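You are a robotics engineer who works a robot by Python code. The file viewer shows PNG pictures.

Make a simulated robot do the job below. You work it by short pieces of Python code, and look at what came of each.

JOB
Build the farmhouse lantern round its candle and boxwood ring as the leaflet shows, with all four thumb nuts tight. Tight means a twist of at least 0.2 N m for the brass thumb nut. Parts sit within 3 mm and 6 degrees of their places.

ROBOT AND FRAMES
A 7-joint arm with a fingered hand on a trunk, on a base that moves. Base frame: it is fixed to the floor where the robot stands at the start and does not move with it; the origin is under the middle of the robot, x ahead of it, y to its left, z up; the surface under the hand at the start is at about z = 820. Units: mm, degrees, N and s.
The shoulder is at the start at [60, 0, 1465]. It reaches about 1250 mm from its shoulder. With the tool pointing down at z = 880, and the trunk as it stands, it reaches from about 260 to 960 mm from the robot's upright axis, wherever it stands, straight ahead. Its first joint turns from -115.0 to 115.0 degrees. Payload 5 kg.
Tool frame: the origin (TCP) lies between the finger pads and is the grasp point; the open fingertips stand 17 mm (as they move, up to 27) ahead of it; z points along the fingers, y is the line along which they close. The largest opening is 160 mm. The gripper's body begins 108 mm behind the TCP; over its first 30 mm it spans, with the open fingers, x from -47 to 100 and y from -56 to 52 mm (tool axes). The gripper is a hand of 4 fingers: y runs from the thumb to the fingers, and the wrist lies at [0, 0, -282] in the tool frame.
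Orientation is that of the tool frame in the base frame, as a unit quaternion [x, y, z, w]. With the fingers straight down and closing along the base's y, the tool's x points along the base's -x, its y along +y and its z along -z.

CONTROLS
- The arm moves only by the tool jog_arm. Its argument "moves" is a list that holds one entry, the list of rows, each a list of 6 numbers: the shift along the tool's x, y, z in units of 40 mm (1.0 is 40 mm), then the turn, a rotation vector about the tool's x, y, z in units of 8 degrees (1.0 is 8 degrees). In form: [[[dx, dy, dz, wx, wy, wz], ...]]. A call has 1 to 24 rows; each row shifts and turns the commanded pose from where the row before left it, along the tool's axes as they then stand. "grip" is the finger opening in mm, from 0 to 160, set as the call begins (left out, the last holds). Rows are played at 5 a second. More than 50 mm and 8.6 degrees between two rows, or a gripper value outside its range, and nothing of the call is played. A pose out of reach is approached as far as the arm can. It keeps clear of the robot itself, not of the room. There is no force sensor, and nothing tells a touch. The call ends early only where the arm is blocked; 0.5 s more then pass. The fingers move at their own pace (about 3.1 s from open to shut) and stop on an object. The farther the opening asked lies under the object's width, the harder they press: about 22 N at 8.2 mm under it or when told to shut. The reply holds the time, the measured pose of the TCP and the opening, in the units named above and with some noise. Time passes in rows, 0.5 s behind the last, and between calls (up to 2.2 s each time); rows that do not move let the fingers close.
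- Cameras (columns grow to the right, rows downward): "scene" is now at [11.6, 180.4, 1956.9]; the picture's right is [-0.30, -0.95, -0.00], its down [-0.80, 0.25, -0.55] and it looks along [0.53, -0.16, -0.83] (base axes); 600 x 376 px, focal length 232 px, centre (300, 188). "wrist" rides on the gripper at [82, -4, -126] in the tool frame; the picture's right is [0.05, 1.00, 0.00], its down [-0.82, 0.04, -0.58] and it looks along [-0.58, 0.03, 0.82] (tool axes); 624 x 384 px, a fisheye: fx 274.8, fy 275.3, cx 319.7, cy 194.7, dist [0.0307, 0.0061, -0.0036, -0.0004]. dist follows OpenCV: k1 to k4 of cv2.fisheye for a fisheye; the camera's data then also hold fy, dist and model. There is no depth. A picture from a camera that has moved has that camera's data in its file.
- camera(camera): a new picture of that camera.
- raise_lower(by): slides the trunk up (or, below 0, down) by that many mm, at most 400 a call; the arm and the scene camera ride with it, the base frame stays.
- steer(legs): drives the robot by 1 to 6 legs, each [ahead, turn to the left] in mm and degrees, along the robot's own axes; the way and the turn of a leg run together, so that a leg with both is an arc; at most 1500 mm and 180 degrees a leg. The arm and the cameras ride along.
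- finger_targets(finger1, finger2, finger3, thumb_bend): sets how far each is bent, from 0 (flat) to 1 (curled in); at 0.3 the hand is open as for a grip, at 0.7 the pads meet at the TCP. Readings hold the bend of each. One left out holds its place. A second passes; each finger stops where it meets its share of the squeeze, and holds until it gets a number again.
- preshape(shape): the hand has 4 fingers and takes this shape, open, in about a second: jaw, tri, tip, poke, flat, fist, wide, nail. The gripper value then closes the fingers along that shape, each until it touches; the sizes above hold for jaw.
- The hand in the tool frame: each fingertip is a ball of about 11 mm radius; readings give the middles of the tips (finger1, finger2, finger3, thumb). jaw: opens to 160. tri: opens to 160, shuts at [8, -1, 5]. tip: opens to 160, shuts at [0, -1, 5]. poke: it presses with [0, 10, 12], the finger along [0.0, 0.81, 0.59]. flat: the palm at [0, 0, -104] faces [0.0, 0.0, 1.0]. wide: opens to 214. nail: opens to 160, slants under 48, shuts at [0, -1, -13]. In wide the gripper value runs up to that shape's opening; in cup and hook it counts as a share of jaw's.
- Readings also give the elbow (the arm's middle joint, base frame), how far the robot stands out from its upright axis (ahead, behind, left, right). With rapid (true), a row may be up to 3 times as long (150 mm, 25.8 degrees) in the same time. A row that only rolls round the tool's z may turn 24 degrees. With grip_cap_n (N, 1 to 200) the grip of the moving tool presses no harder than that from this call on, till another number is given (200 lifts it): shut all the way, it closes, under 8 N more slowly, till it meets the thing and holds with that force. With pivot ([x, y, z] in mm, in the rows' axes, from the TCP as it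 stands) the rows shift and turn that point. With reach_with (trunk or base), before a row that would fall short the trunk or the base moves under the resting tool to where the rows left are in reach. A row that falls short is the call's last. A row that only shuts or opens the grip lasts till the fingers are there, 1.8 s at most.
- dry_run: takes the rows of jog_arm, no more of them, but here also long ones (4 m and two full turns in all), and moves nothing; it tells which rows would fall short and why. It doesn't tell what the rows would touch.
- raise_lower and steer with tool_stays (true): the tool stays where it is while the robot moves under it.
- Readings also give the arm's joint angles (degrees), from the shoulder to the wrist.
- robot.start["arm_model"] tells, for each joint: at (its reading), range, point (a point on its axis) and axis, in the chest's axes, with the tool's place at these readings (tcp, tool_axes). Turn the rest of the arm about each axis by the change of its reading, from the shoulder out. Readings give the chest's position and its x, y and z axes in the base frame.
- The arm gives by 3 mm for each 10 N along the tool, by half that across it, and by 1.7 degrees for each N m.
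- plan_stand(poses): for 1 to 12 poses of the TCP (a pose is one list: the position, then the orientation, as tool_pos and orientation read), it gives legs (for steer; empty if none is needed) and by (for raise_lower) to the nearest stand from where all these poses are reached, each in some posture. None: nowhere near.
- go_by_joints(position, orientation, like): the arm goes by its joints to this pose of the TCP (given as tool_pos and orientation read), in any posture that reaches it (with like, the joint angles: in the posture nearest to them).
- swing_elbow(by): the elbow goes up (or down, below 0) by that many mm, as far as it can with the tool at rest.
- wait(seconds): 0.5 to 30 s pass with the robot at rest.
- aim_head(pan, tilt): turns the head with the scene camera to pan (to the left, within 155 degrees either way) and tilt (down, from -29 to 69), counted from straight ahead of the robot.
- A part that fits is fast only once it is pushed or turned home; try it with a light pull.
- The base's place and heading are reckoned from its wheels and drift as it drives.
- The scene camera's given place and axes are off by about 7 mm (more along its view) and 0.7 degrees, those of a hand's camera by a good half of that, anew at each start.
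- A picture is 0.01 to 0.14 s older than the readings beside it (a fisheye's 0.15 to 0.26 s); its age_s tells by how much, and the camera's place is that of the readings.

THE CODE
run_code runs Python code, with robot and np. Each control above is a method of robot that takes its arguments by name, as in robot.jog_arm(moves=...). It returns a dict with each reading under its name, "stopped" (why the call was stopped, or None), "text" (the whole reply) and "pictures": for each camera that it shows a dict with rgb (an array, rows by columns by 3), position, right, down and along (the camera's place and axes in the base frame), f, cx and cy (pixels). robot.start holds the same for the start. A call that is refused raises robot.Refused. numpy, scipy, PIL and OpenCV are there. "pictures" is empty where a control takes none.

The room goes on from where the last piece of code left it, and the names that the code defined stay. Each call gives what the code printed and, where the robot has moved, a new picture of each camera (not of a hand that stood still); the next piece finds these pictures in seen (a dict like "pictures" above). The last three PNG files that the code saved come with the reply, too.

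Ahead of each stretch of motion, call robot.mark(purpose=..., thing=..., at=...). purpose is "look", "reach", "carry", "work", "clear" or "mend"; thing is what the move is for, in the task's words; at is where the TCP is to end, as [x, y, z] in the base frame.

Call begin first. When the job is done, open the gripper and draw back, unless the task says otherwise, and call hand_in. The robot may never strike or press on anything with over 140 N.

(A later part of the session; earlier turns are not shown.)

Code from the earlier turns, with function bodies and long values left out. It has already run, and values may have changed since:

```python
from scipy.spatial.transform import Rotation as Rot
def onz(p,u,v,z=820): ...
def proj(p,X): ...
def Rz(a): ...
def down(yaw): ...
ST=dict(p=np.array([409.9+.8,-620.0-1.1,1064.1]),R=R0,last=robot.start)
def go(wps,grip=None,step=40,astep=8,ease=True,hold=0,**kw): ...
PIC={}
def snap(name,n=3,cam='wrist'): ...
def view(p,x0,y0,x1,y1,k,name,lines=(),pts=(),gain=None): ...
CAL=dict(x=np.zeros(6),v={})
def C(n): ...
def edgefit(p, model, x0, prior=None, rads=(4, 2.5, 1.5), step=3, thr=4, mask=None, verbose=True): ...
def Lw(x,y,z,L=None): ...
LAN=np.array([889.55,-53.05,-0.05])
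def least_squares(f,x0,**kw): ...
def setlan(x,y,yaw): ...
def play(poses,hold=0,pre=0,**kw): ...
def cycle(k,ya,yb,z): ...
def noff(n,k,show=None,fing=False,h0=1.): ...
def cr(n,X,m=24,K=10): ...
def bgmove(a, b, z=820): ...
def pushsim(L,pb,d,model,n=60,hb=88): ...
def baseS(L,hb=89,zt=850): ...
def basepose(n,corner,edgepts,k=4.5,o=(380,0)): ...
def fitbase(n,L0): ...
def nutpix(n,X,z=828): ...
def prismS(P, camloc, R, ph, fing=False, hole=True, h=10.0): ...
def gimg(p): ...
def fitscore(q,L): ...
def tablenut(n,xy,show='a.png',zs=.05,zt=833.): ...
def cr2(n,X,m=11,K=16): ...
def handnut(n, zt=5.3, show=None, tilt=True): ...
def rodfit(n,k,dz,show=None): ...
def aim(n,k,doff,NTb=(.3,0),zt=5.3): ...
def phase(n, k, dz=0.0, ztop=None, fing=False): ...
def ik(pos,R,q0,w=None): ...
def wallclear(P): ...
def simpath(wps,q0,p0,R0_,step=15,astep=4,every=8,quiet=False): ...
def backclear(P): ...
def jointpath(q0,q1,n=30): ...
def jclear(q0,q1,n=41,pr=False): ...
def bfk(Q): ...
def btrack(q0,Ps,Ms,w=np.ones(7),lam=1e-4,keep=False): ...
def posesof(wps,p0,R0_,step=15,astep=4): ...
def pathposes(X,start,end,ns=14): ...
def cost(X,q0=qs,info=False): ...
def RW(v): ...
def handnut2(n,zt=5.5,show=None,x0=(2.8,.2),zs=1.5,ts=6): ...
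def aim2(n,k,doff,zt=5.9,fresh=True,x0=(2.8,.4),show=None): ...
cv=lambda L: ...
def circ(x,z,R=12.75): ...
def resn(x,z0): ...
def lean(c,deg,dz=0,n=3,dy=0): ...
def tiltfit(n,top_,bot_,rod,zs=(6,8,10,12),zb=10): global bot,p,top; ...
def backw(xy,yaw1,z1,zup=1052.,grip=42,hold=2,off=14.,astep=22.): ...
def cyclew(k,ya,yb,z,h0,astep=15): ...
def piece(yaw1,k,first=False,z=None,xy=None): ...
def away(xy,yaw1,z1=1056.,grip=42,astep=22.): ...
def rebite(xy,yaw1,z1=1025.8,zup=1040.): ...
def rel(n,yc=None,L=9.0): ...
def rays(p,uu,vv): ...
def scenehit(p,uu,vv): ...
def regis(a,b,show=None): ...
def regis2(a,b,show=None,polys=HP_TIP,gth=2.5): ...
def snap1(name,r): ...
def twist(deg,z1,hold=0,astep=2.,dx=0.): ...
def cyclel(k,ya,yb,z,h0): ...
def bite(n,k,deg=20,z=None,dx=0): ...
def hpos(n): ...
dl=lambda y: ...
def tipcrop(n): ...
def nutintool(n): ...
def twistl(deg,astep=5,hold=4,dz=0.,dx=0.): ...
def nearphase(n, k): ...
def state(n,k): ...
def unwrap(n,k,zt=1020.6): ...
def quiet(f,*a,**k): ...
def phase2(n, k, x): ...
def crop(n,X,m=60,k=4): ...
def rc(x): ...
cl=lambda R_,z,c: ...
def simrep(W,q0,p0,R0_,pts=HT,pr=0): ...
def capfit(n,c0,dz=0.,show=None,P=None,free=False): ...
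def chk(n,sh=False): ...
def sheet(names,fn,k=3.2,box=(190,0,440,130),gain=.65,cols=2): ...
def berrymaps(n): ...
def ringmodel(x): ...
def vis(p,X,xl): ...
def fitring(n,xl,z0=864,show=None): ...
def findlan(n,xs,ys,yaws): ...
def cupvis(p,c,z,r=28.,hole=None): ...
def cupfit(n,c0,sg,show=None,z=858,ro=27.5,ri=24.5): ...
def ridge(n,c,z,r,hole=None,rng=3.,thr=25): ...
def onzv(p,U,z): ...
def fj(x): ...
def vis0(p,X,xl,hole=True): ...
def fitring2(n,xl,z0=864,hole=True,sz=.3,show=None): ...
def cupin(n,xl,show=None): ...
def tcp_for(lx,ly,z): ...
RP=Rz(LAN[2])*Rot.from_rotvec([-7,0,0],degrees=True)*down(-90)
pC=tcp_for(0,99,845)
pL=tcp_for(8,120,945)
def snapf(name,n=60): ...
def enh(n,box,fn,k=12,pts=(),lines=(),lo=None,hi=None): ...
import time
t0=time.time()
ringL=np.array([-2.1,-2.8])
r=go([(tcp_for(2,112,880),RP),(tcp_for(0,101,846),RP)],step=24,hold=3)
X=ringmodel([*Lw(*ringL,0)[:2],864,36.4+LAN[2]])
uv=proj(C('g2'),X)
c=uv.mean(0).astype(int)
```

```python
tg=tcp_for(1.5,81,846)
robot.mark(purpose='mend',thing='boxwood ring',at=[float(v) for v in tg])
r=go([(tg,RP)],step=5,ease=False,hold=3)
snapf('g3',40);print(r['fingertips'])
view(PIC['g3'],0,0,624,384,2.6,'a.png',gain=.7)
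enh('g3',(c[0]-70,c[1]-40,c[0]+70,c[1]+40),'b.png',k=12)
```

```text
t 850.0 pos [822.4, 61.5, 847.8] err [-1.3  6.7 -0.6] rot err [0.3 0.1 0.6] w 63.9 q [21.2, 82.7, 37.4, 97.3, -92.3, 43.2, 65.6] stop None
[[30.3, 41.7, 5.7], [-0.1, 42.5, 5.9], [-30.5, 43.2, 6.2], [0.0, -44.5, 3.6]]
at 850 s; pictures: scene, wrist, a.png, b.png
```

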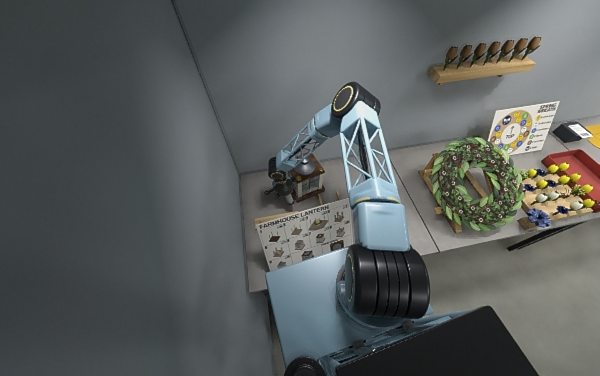

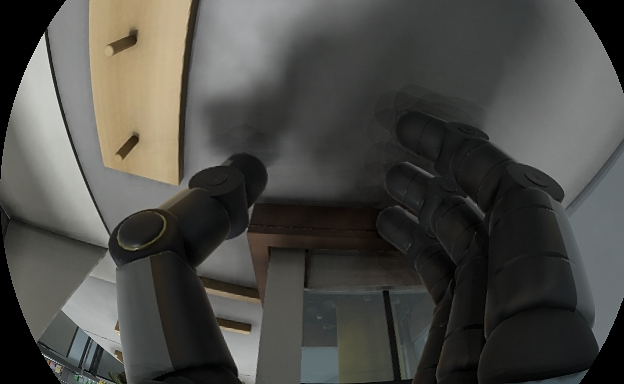

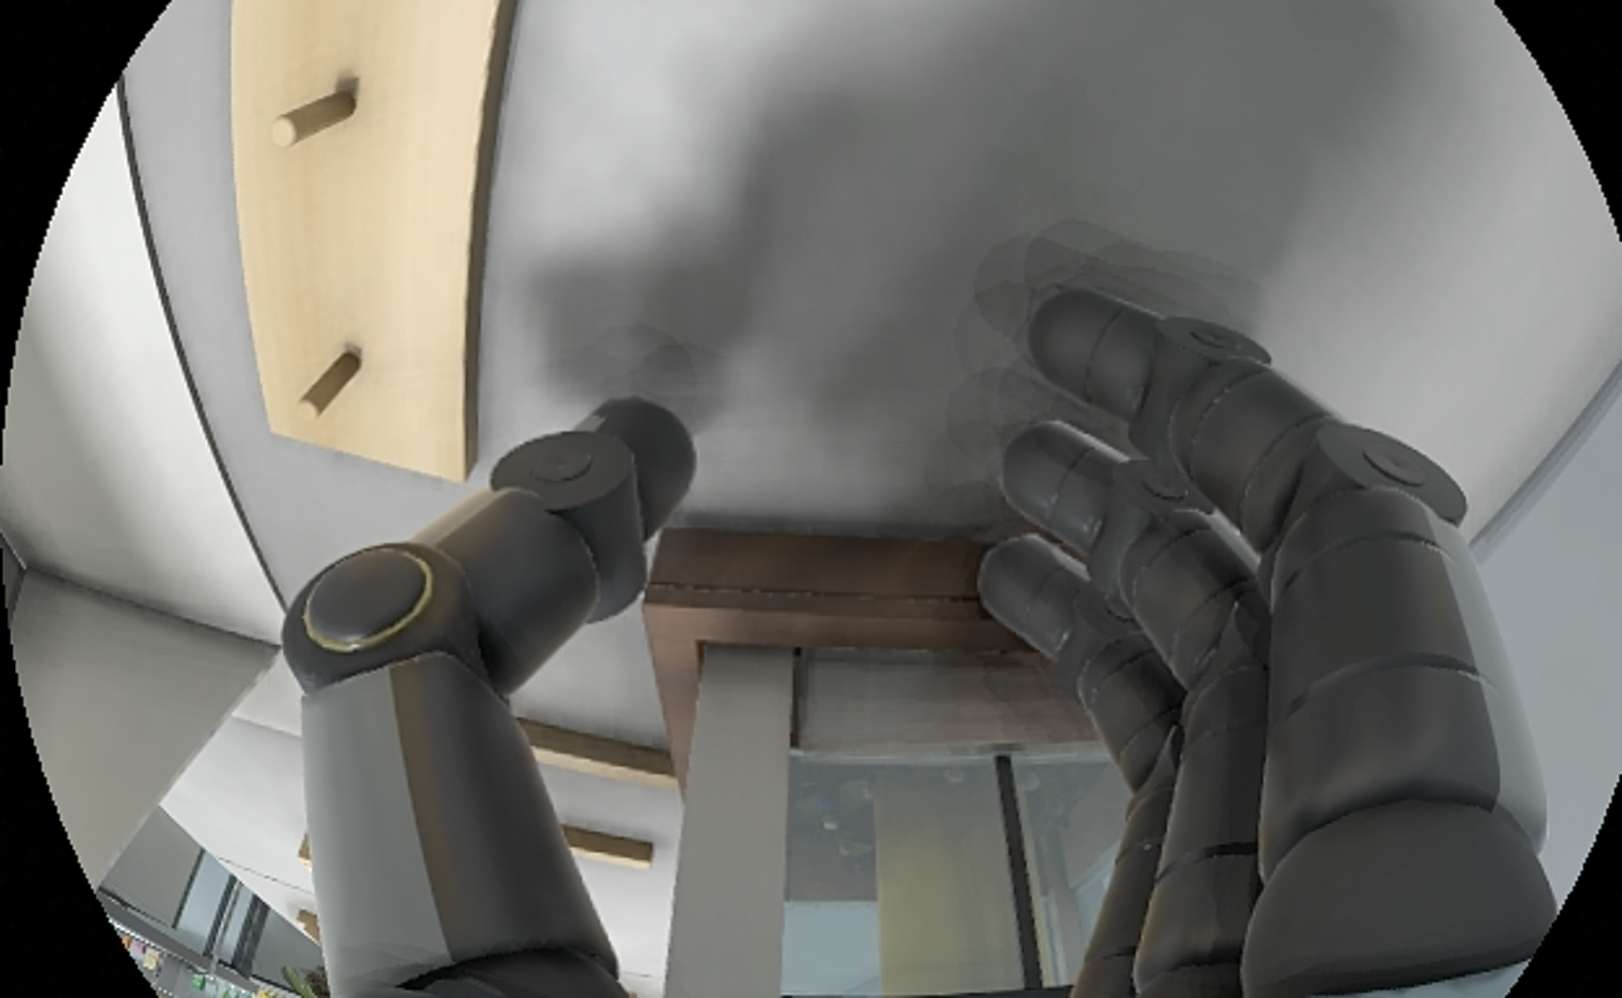

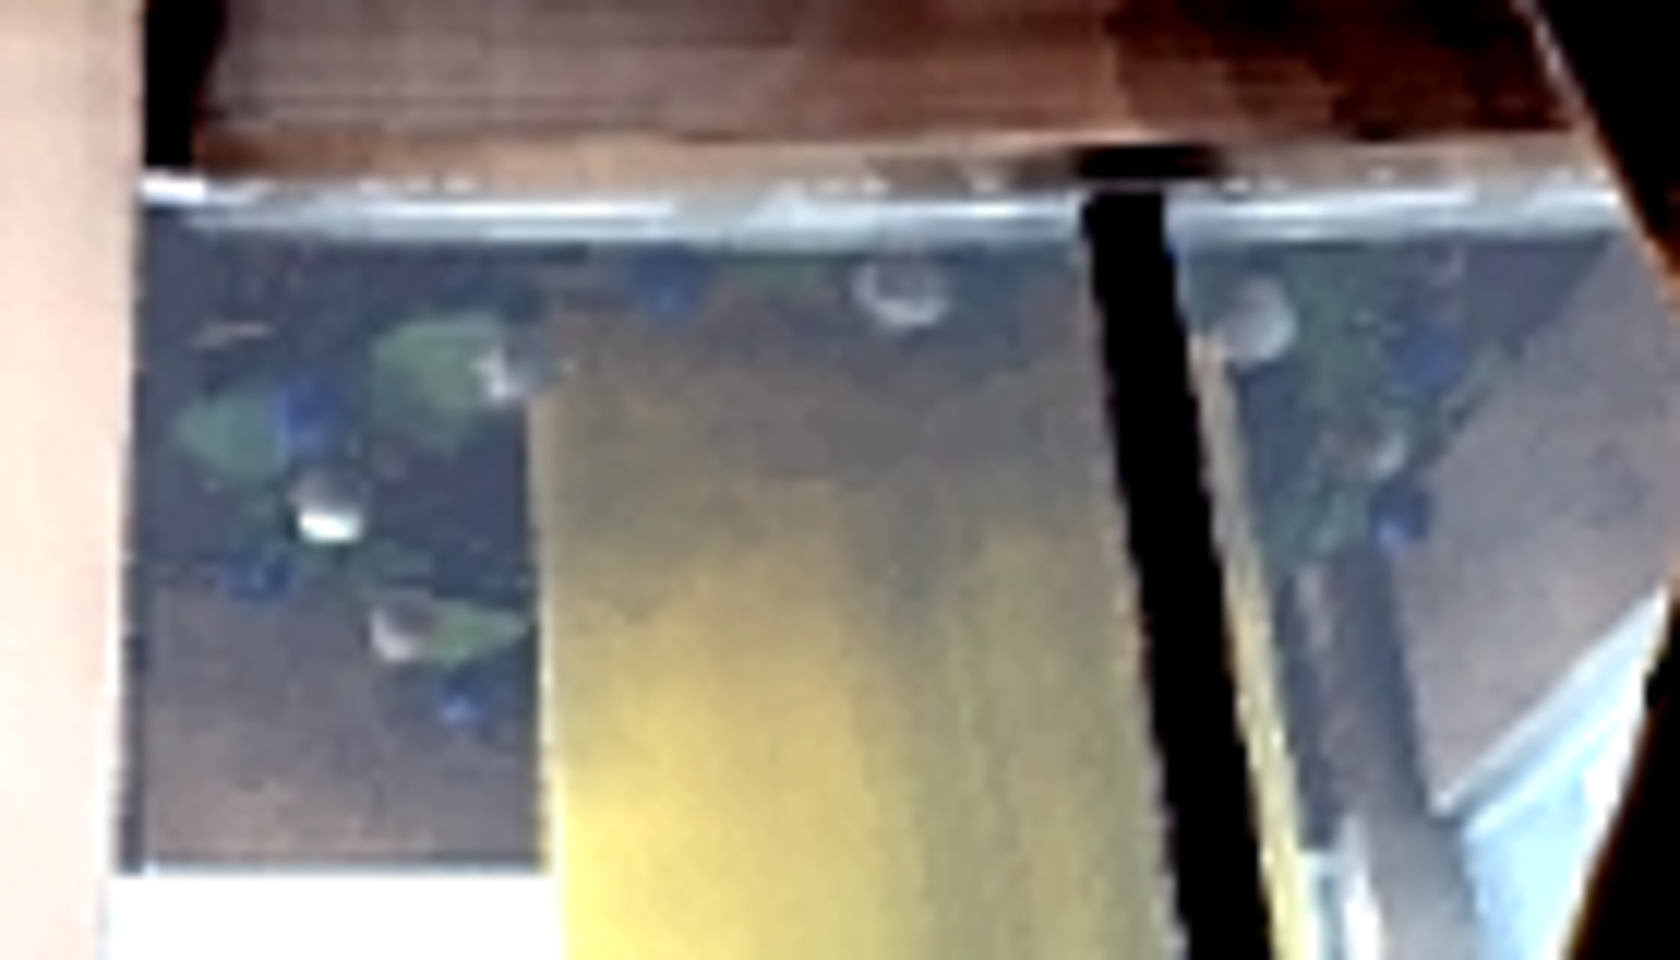

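```python
def sideE(top=False):
    E=[]
    def add(a,b,n=4):
        a=np.array(a,float);b=np.array(b,float)
        E.append([(a+(b-a)*i/n,a+(b-a)*(i+1)/n) for i in range(n)])
    add((-85,88,820),(-10,88,820));add((-85,88,850),(-12,88,850));add((-88,88,822),(-88,88,848),2)
    add((-88,85,850),(-88,-20,850));add((-74,74,856),(-74,74,935 if not top else 990));add((-54,74,875),(-54,74,935 if not top else 990))
    add((-50,58,871),(22,58,871));add((-1.6,65,875),(-1.6,65,925));add((1.6,65,875),(1.6,65,925))
    add((-72,76,850),(-5,76,850))
    add((-55,-58,844),(-25,-58,844),2)
    return E
def LX(x,P):
    return np.r_[x[0],x[1],850+x[3]]+(Rz(x[2])*Rot.from_rotvec([x[4],x[5],0],degrees=True)).apply(np.array(P,float)-[0,0,850])
def fimg(n):
    p=dict(C(n));p['rgb']=255*(PIC[n]['fl']/255)**.6*1.3;return p
E=sideE()
for n,x0 in(('g2',[882,-50.5,8.6,0,0,0]),):
    view(C(n),220,180,460,384,6,'a.png',gain=.55,lines=[(LX(x0,a),LX(x0,b)) for e in E for a,b in e])
```

```text
at 850 s; pictures: a.png
```

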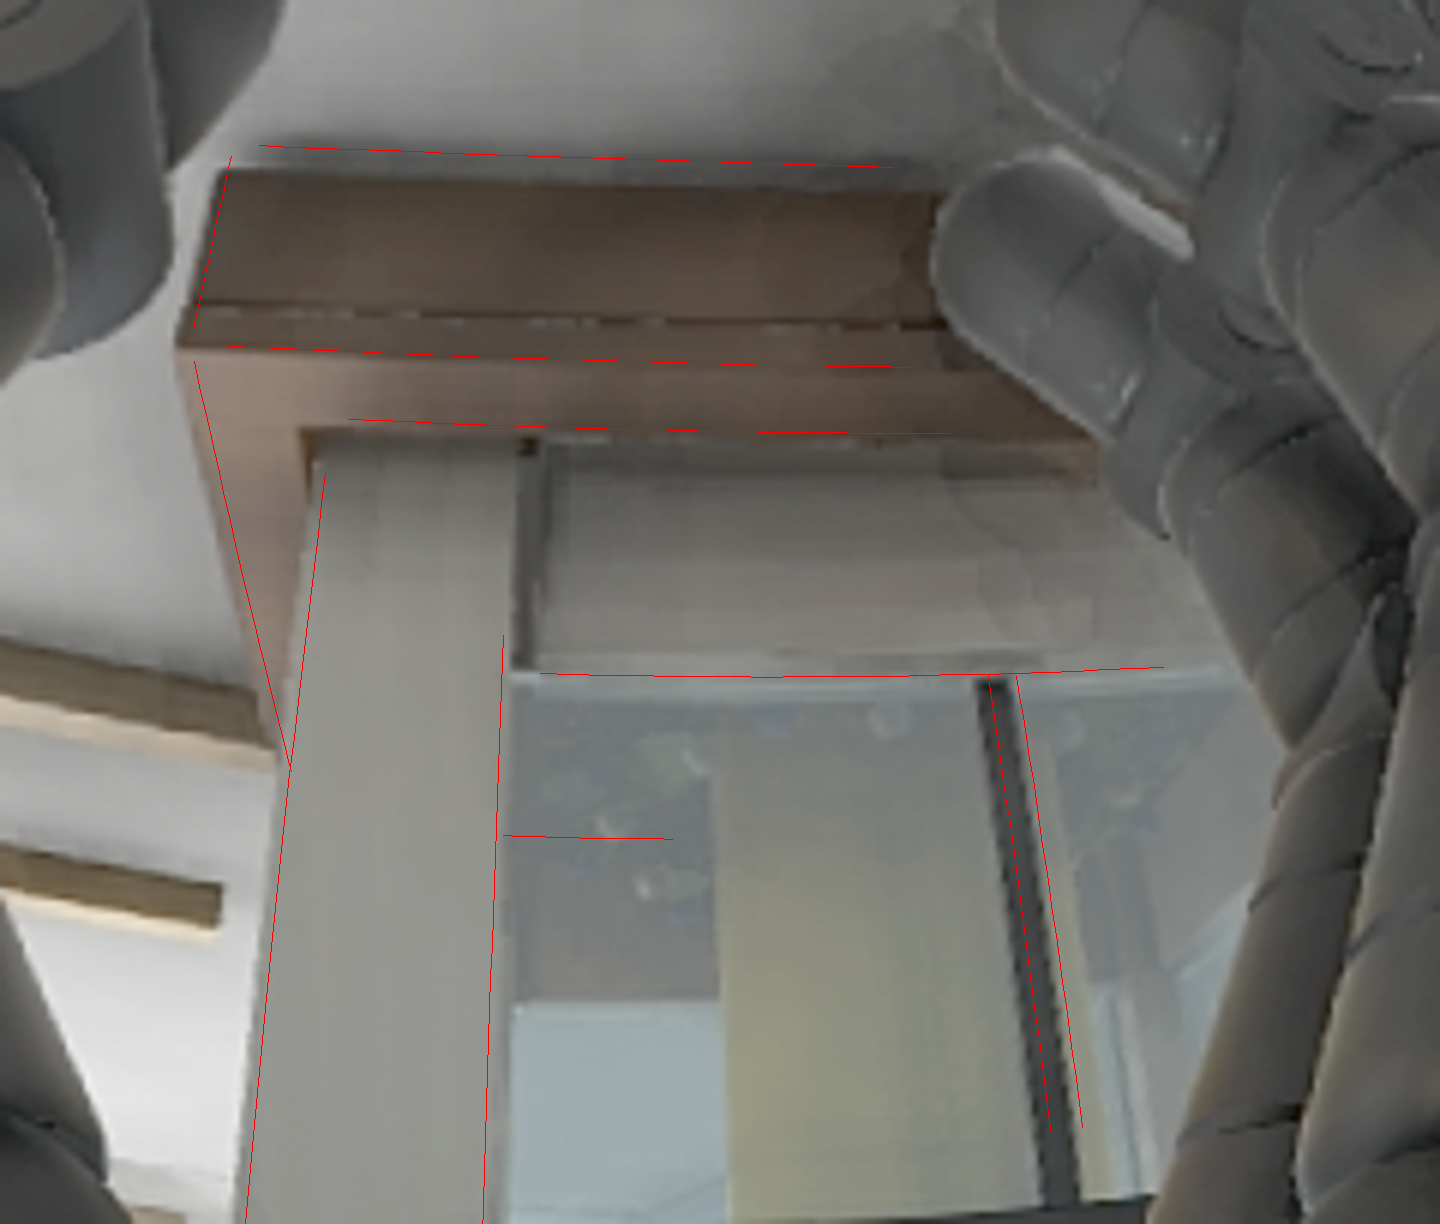

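```python
ED=[((-85,90,825.5),(-10,90,825.5),2,-1),((-85,90,850),(-12,90,850),2,1),((-90,90,827),(-90,90,848),0,0),((-90,85,850),(-90,-10,850),0,0),
    ((-75,75,880),(-75,75,935),0,0),((-53,75,875),(-53,75,935),0,0),((-50,58,871),(22,58,871),2,0),((-3,65,877),(-3,65,925),0,0),((1,65,877),(1,65,925),0,0),
    ((-72,76,850),(-5,76,850),1,0),((-52,-70,871),(-25,-70,871),2,0)]
def emodel(x,d,ED=ED):
    S=[]
    for (a,b,ax,_),o in zip(ED,d):
        a=np.array(a,float);b=np.array(b,float);a[ax]+=o;b[ax]+=o
        S+=[(LX(x,a+(b-a)*i/4),LX(x,a+(b-a)*(i+1)/4)) for i in range(4)]
    return S
x0=np.r_[882,-50.5,8.6,0,0,0,np.zeros(len(ED))];sg=np.r_[2,2,.5,1,.1,.1,2,.3,.3,.3,.5,.5,.7,1,1,.7,2]
xx,L=edgefit(fimg('g2'),lambda x:emodel(x[:6],x[6:]),x0,rads=(2.5,1.5,1.2),step=1.5,thr=2.5,prior=lambda x:(x-x0)/sg)
DOFF=xx[6:];XP={'g2':xx[:6]}
view(C('g2'),220,180,460,384,6,'a.png',gain=.55,lines=L)
def regside(n,x0,show=None,ED_=None):
    x0=np.array(x0,float);sg=np.r_[6,6,2,1.5,.15,.15]
    x,L=edgefit(fimg(n),lambda x:emodel(x,DOFF),x0,rads=(3,2,1.2,1.2),step=1.5,thr=2.5,prior=lambda x:(x-x0)/sg)
    if show:view(C(n),220,180,460,384,6,show,gain=.55,lines=L)
    XP[n]=x;return x
regside('g2',XP['g2']);regside('g3',XP['g2']+[2,-10,0,0,0,0],'b.png')
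BP={'g2':[(688,312),(917,308),(1266,330),(1441,368),(1385,455),(1428,520),(543,385),(337,432),(368,518),(298,595),(440,640),(503,697)],
    'g3':[(668,283),(902,287),(1257,318),(1428,352),(1370,447),(1402,515),(515,368),(307,412),(330,507),(255,578),(402,627),(462,697)]}
def ringside(n,org=(292,274),k=12):
    p=C(n);x=XP[n];uv=(np.array(BP[n])+.5)/k-.5+org
    M=lambda y:LX(x,ringmodel([y[0],y[1],y[2],y[3]]))
    y=np.array([-2.1,-2.8,864,36.4]);U0=proj(p,M(y));I=[np.argmin(np.linalg.norm(U0-u,axis=1)) for u in uv]
    rr=least_squares(lambda y:np.r_[(proj(p,M(y)[I])-uv).ravel(),(y[2]-864)*20],y,loss='soft_l1',f_scale=.4)
    r2=least_squares(lambda y:(proj(p,M(y)[I])-uv).ravel(),y,loss='soft_l1',f_scale=.4)
    print(n,'ring in lantern',rr.x.round(2),'rms',np.std(rr.fun).round(2),'free z',r2.x.round(2));return rr.x
ringside('g2');ringside('g3')
```

```text
fit [882.16, -52.71, 8.51, 0.18, 0.02, 0.01, -1.95, 0.44, 0.5, -0.21, -0.38, -0.15, -1.05, 0.4, 0.49, 0.85, -0.7] sd [0.29, 1.05, 0.09, 0.7, 0.1, 0.06, 0.65, 0.52, 0.34, 0.3, 0.28, 0.29, 0.45, 0.5, 0.52, 0.68, 0.55] n 499 med 0.12
fit [882.15, -52.71, 8.49, 0.19, 0.04, 0.0] sd [0.07, 0.09, 0.06, 0.07, 0.05, 0.03] n 508 med 0.13
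fit [881.87, -62.41, 8.22, -0.37, 0.01, 0.03] sd [0.07, 0.09, 0.05, 0.07, 0.05, 0.03] n 546 med 0.15
g2 ring in lantern [ -1.1  -1.6 864.   36.4] rms 0.51 free z [ -1.4   0.5 865.   36.5]
g3 ring in lantern [ -1.6  -1.7 864.   36.1] rms 0.48 free z [ -2.    0.8 865.2  36.1]
at 850 s; pictures: a.png, b.png
```

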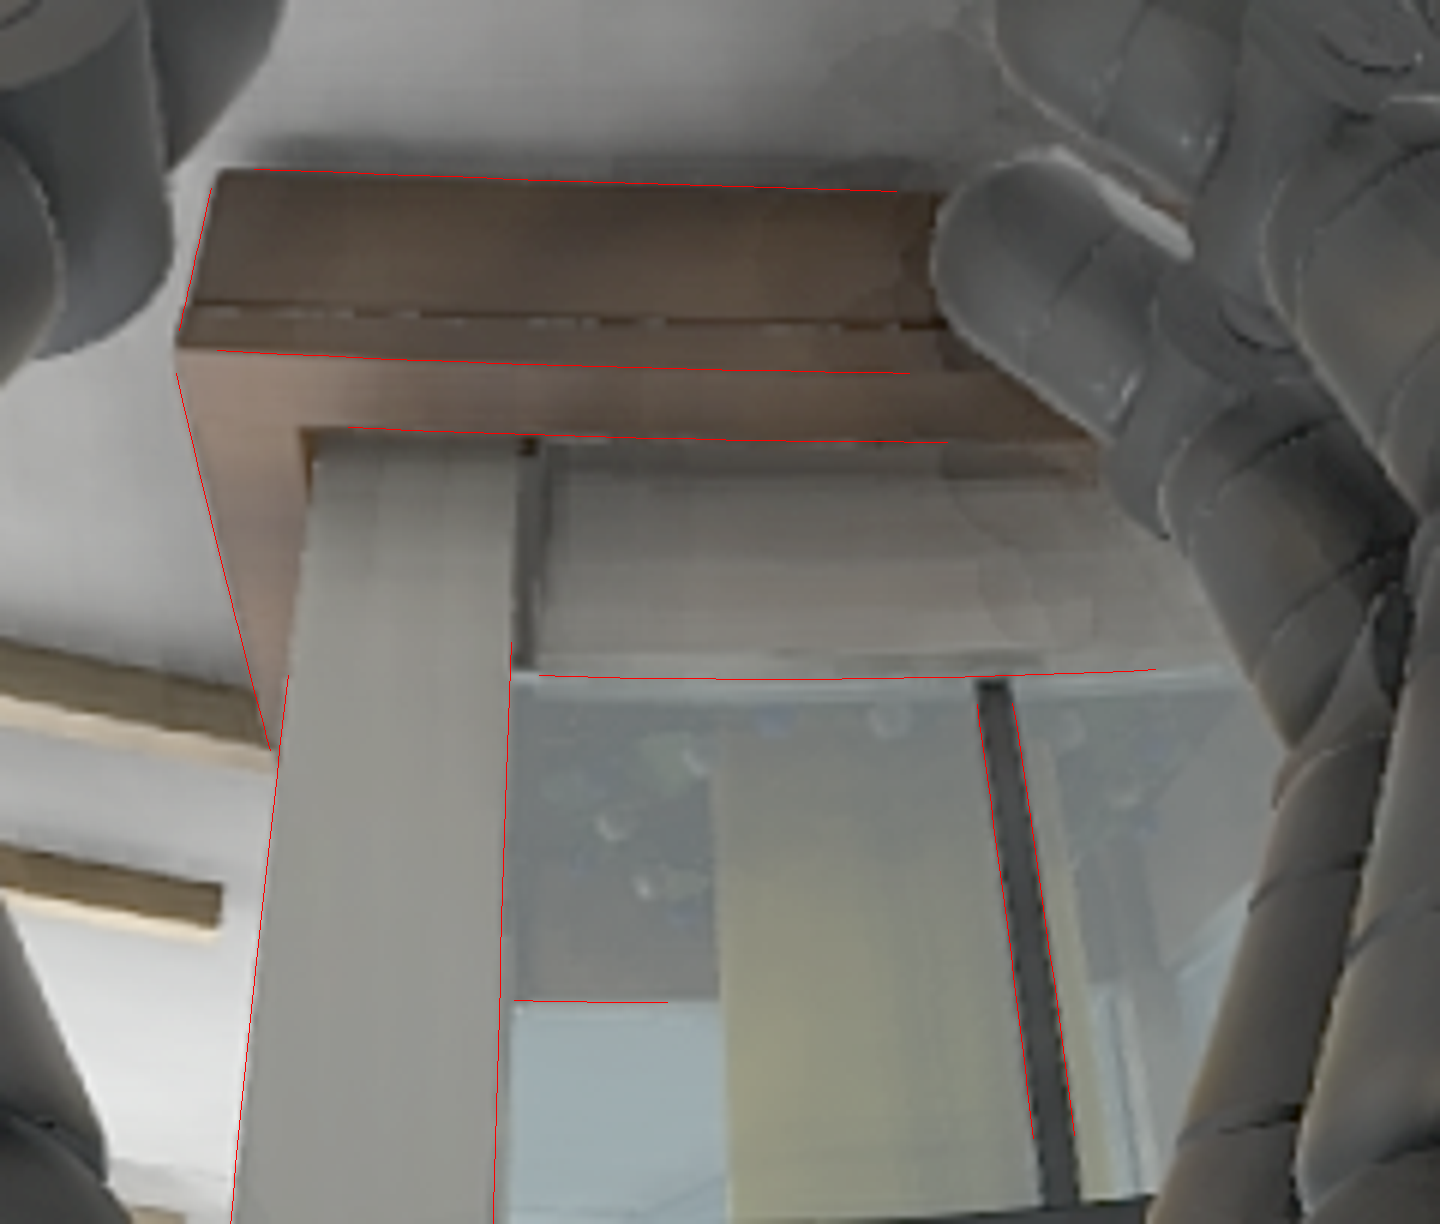

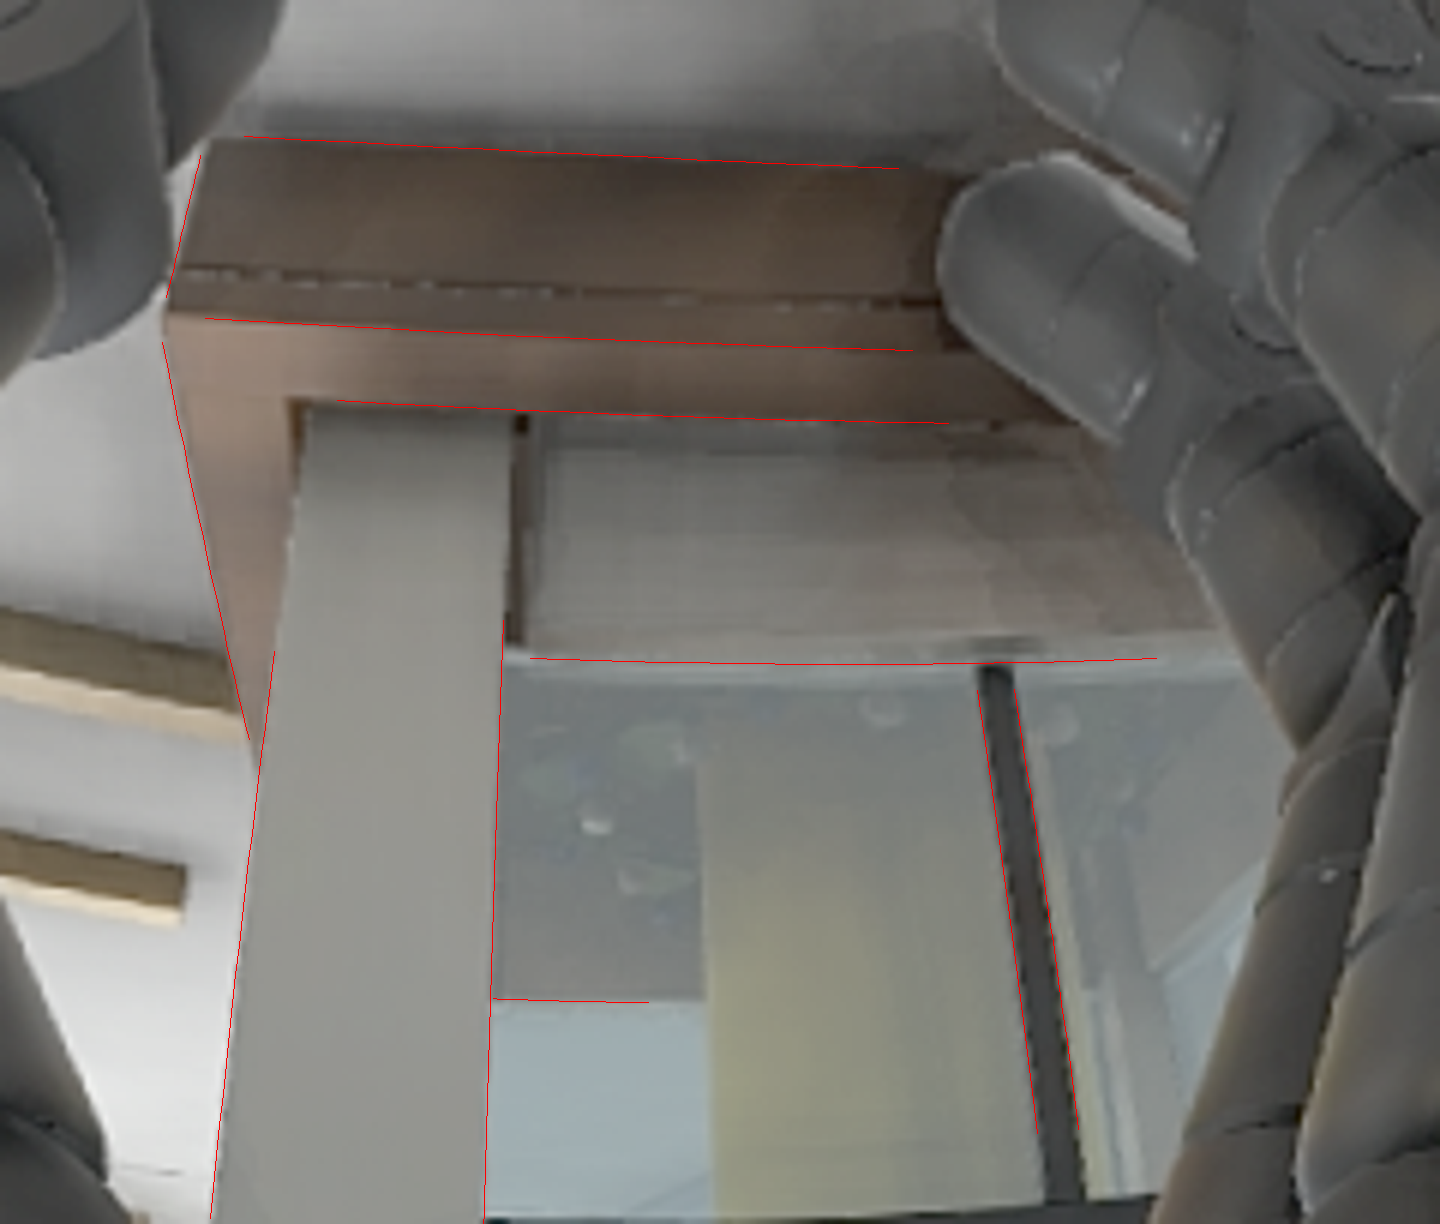

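```python
p=C('g3');U=lambda u,v:(u/2.6-.3,v/2.6-.3)
for nme,uv,z in[('board corner',(465,482),830),('board edge',(480,200),830),('board edge top',(503,5),830),('peg1 base',(352,362),830),('peg2 base',(347,103),830),('peg1 top',(308,407),855),('peg2 top',(283,131),855)]:
    print(nme,onz(p,*U(*uv),z).round(1))
n_=Rz(8.3).apply([0,1,0])
for b in(0,30,60):
    P=ST['p']+b*n_;print(b,'thumb tip',(P+RP.apply([0,-44.5,3.6])).round(),'knuckle',(P+RP.apply([0,-95,-45])).round(),'cam wall',wallclear(P+RP.apply([103,20,-165])).round())
for n in('k13','k14','k22'):
    print(n,C(n)['position'])
view(C('k13'),60,215,140,285,14,'a.png',gain=.7,lines=baseS(np.array([880,-50,8.9]),hb=90)[1:],pts=[np.r_[798,-116,830],np.r_[798,-116,820]])
```

```text
board corner [729.7  24.7 830. ]
board edge [739.5  98.5 830. ]
board edge top [743.1 135.7 830. ]
peg1 base [703.4  56.6 830. ]
peg2 base [710.5 116.8 830. ]
peg1 top [708.1  62.1 855. ]
peg2 top [714.2 118.2 855. ]
0 thumb tip [780.  48. 845.] knuckle [729.  46. 893.] cam wall 141.0
30 thumb tip [775.  77. 845.] knuckle [725.  76. 893.] cam wall 112.0
60 thumb tip [771. 107. 845.] knuckle [720. 105. 893.] cam wall 83.0
k13 [ 634.8 -307.6  958.2]
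k14 [ 641.3 -300.3  958. ]
k22 [ 567.1 -329.7  993.9]
at 850 s; pictures: a.png
```

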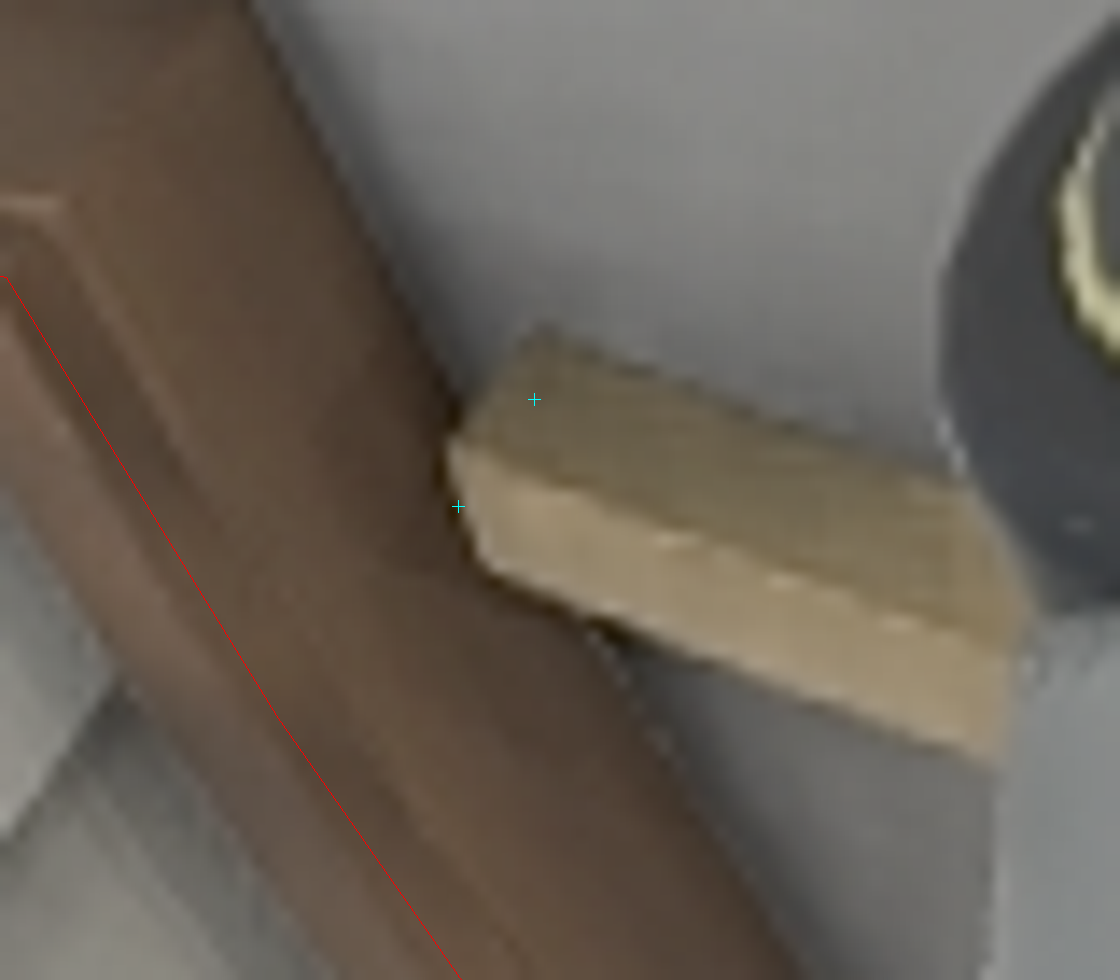

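```python
d_=Rz(8.3+3).apply([0,1,0]);p0=ST['p']+[0,0,-1]
tg=p0-15*d_
robot.mark(purpose='mend',thing='boxwood ring',at=[float(v) for v in tg])
poses=[(p0+b*d_,RP) for b in(30,59,59,34,-15)]
r=play(poses,hold=3)
snapf('g4',40)
view(PIC['g4'],0,0,624,384,2.6,'a.png',gain=.7)
enh('g4',(c[0]-70,c[1]-40,c[0]+70,c[1]+40),'b.png',k=12)
regside('g4',XP['g3']+[3,-16,0,0,0,0],'c.png')
```

```text
t 851.7 pos [823.4, 45.5, 846.7] err [-3.2  5.4 -0.7] rot err [ 0.3 -0.1  0.8] w 63.6 q [22.7, 82.8, 37.0, 97.3, -92.7, 42.7, 64.4] stop None
  elbow [680.7, -166.2, 1494.6] tips [[30.3, 41.7, 5.7], [-0.1, 42.5, 5.9], [-30.5, 41.9, 5.4], [0.0, -44.5, 3.6]]
fit [886.43, -77.48, 8.54, -1.32, 0.31, 0.02] sd [0.08, 0.18, 0.07, 0.11, 0.06, 0.03] n 438 med 0.17
at 852 s; pictures: scene, wrist, a.png, b.png, c.png
```

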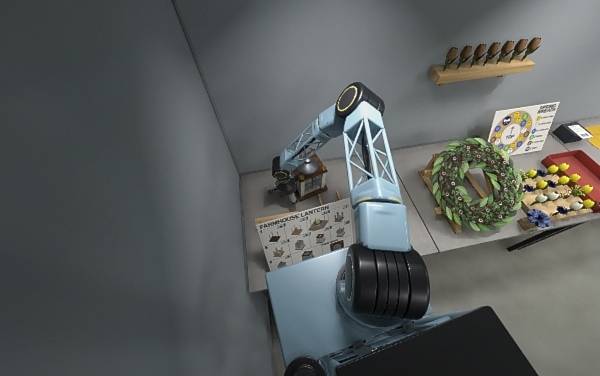

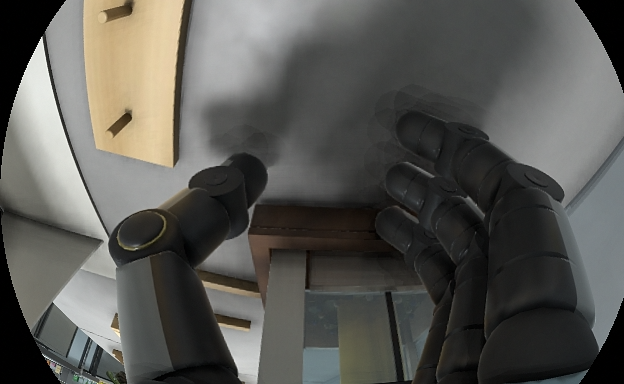

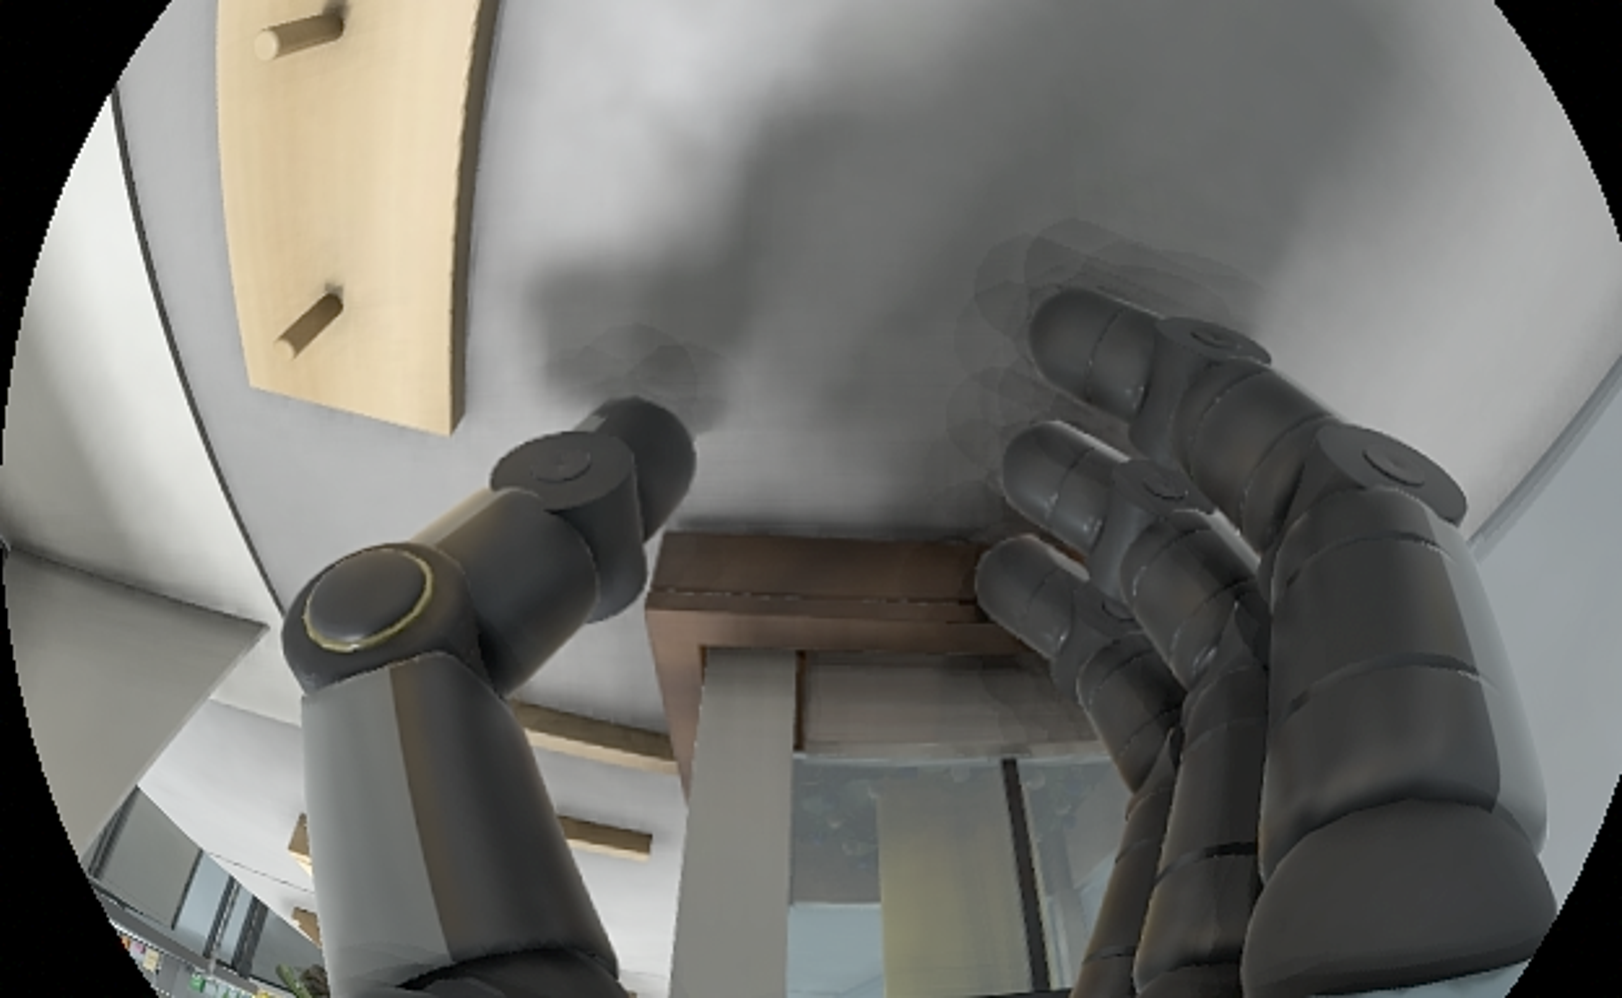

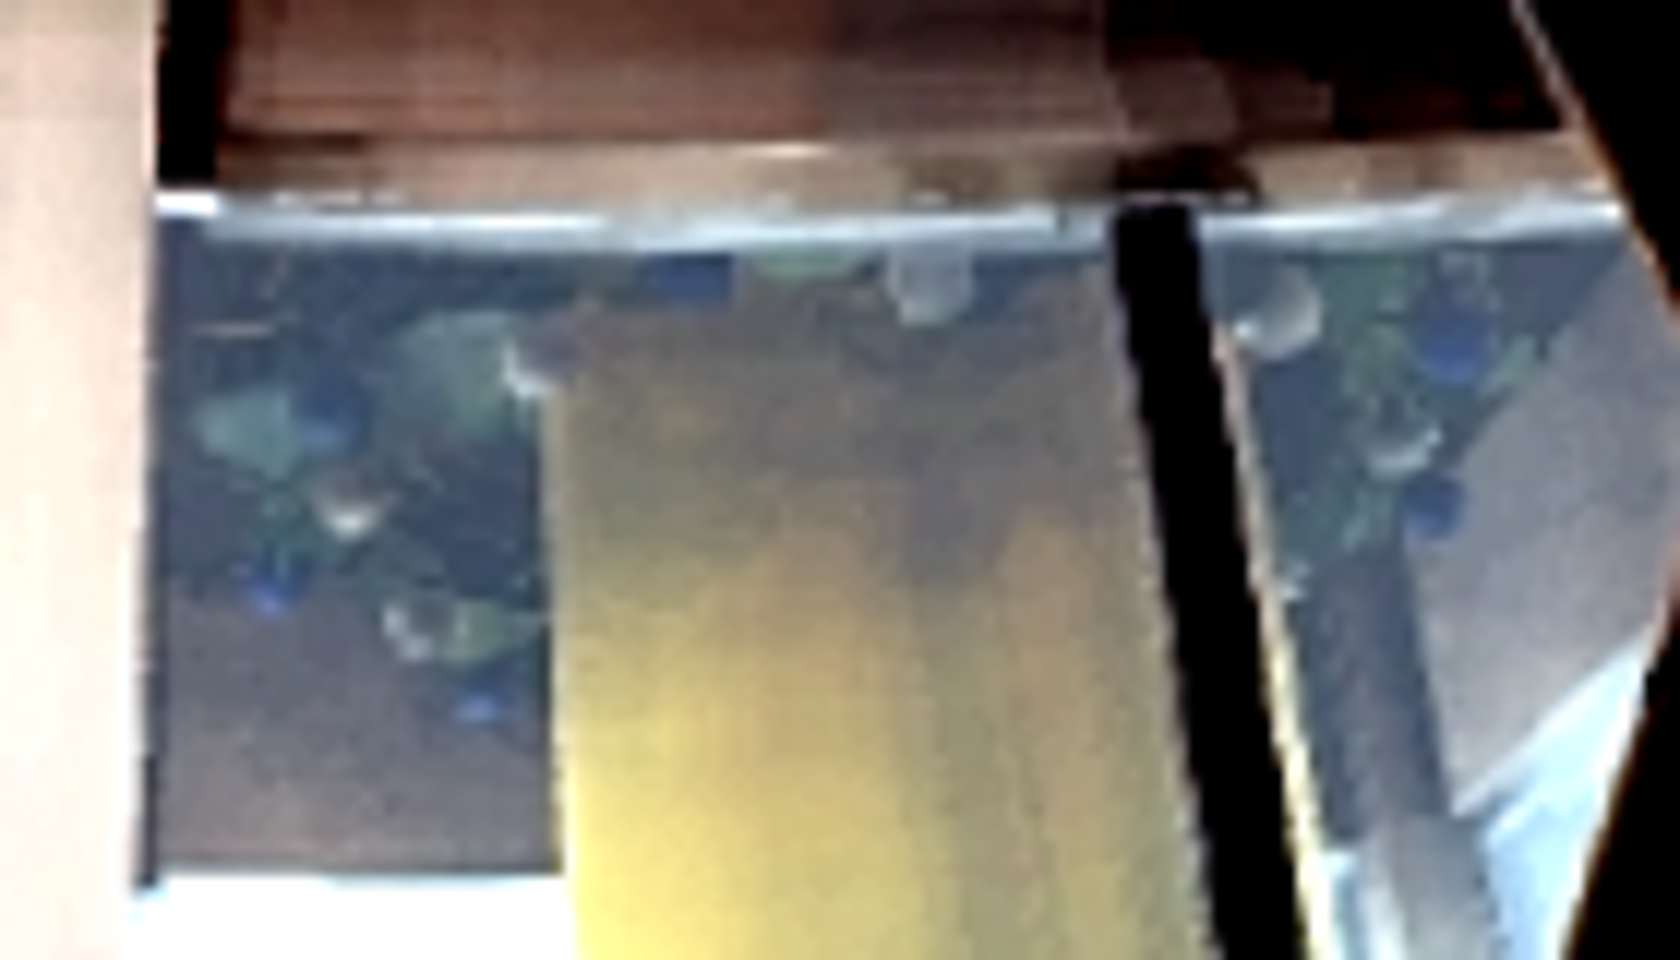

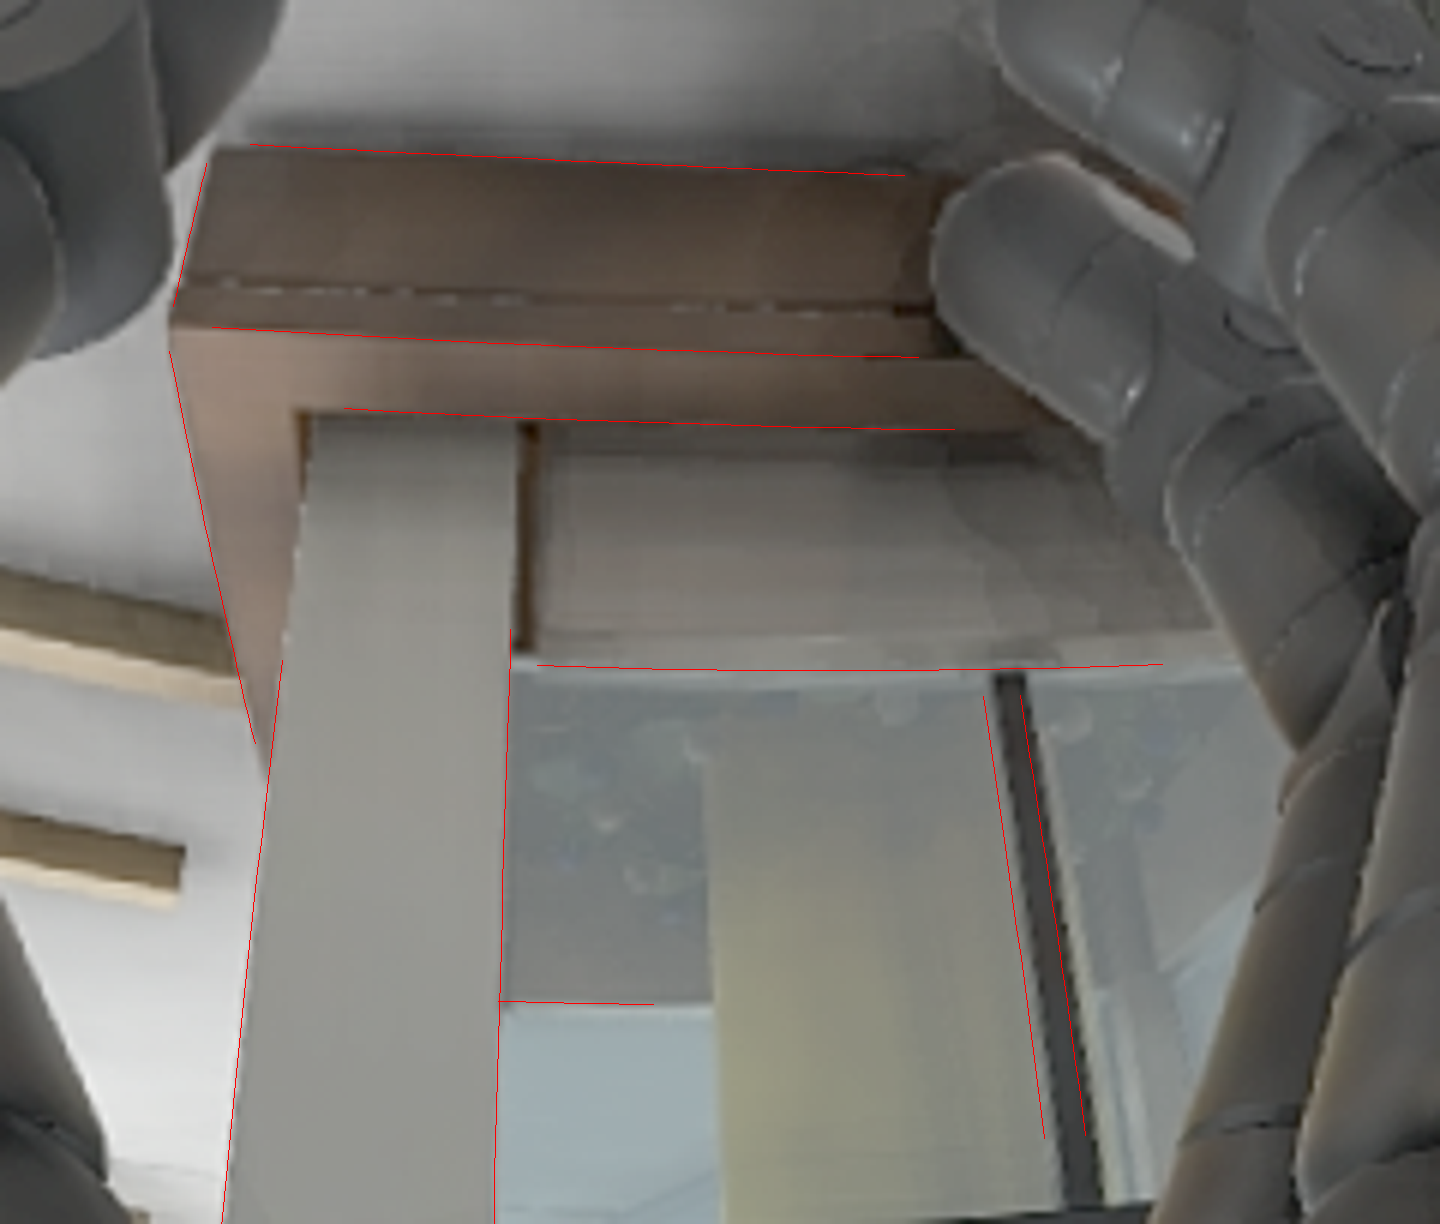

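```python
keep=[0,1,2,3,4,5,6,9,10]
def regside(n,x0,show=None,keep=keep):
    x0=np.array(x0,float);sg=np.r_[6,6,2,1.5,.15,.15]
    x,L=edgefit(fimg(n),lambda x:emodel(x,DOFF[keep],[ED[i] for i in keep]),x0,rads=(3,2,1.2,1.2),step=1.5,thr=2.5,prior=lambda x:(x-x0)/sg)
    if show:view(C(n),220,180,460,384,6,show,gain=.55,lines=L)
    XP[n]=x;return x
BP['g4']=[(690,275),(928,280),(1278,312),(1458,345),(1400,437),(1433,507),(540,358),(328,408),(352,497),(272,580),(420,622),(480,692)]
for kp in(keep,[0,1,2,3,4,5,9]):
  for n in('g2','g3','g4'):
    regside(n,np.r_[XP[n][:4],0,0],keep=kp);ringside(n)
```

```text
fit [882.13, -52.78, 8.47, 0.15, 0.04, 0.0] sd [0.09, 0.19, 0.07, 0.11, 0.05, 0.03] n 416 med 0.16
g2 ring in lantern [ -1.   -1.6 864.   36.4] rms 0.52 free z [ -1.4   0.6 865.1  36.5]
fit [881.64, -63.2, 8.02, -0.82, -0.03, 0.06] sd [0.08, 0.18, 0.07, 0.11, 0.05, 0.03] n 460 med 0.17
g3 ring in lantern [ -1.1  -1.9 864.   36.3] rms 0.56 free z [ -1.7   1.6 865.7  36.3]
fit [886.45, -77.43, 8.56, -1.31, 0.31, 0.02] sd [0.08, 0.18, 0.07, 0.11, 0.06, 0.03] n 440 med 0.17
g4 ring in lantern [ -1.2   1.  864.   36.1] rms 0.53 free z [ -1.7   3.7 865.4  36.2]
fit [882.11, -52.8, 8.46, 0.07, 0.11, -0.01] sd [0.1, 0.26, 0.08, 0.28, 0.11, 0.04] n 349 med 0.15
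g2 ring in lantern [ -1.   -1.7 864.   36.4] rms 0.53 free z [ -1.4   0.6 865.1  36.5]
fit [881.56, -63.18, 7.95, -1.05, 0.23, 0.04] sd [0.09, 0.22, 0.07, 0.25, 0.12, 0.04] n 382 med 0.14
g3 ring in lantern [ -0.9  -2.3 864.   36.4] rms 0.62 free z [ -1.6   1.6 865.9  36.4]
fit [886.33, -77.6, 8.46, -1.7, 0.56, 0.01] sd [0.1, 0.24, 0.08, 0.27, 0.13, 0.04] n 368 med 0.16
g4 ring in lantern [ -1.    0.5 864.   36.2] rms 0.61 free z [ -1.6   4.  865.8  36.4]
at 852 s; pictures: none, as the robot has not moved
```

```python
setlan(884.6,-74.6,8.55)
f3=np.array([-30,41,6.]);pL2=tcp_for(8,120,945)
pE=Lw(-30,175,1130)
robot.mark(purpose='clear',thing='farmhouse lantern',at=[float(v) for v in pE])
r=go([(ST['p']+20*n_+[0,0,6],RP),(pL2,RP)],step=26,hold=3)
snapf('g5',60)
view(PIC['g5'],0,0,624,384,2.6,'a.png',gain=.8)
enh('g5',(285,190,405,275),'b.png',k=13)
```

```text
t 853.6 pos [829.1, 67.6, 944.8] err [-0.5 -1.7 -2.5] rot err [-0.2 -0.  -0.5] w 63.5 q [23.2, 74.3, 42.1, 102.8, -85.6, 47.2, 63.6] stop None
at 854 s; pictures: scene, wrist, a.png, b.png
```

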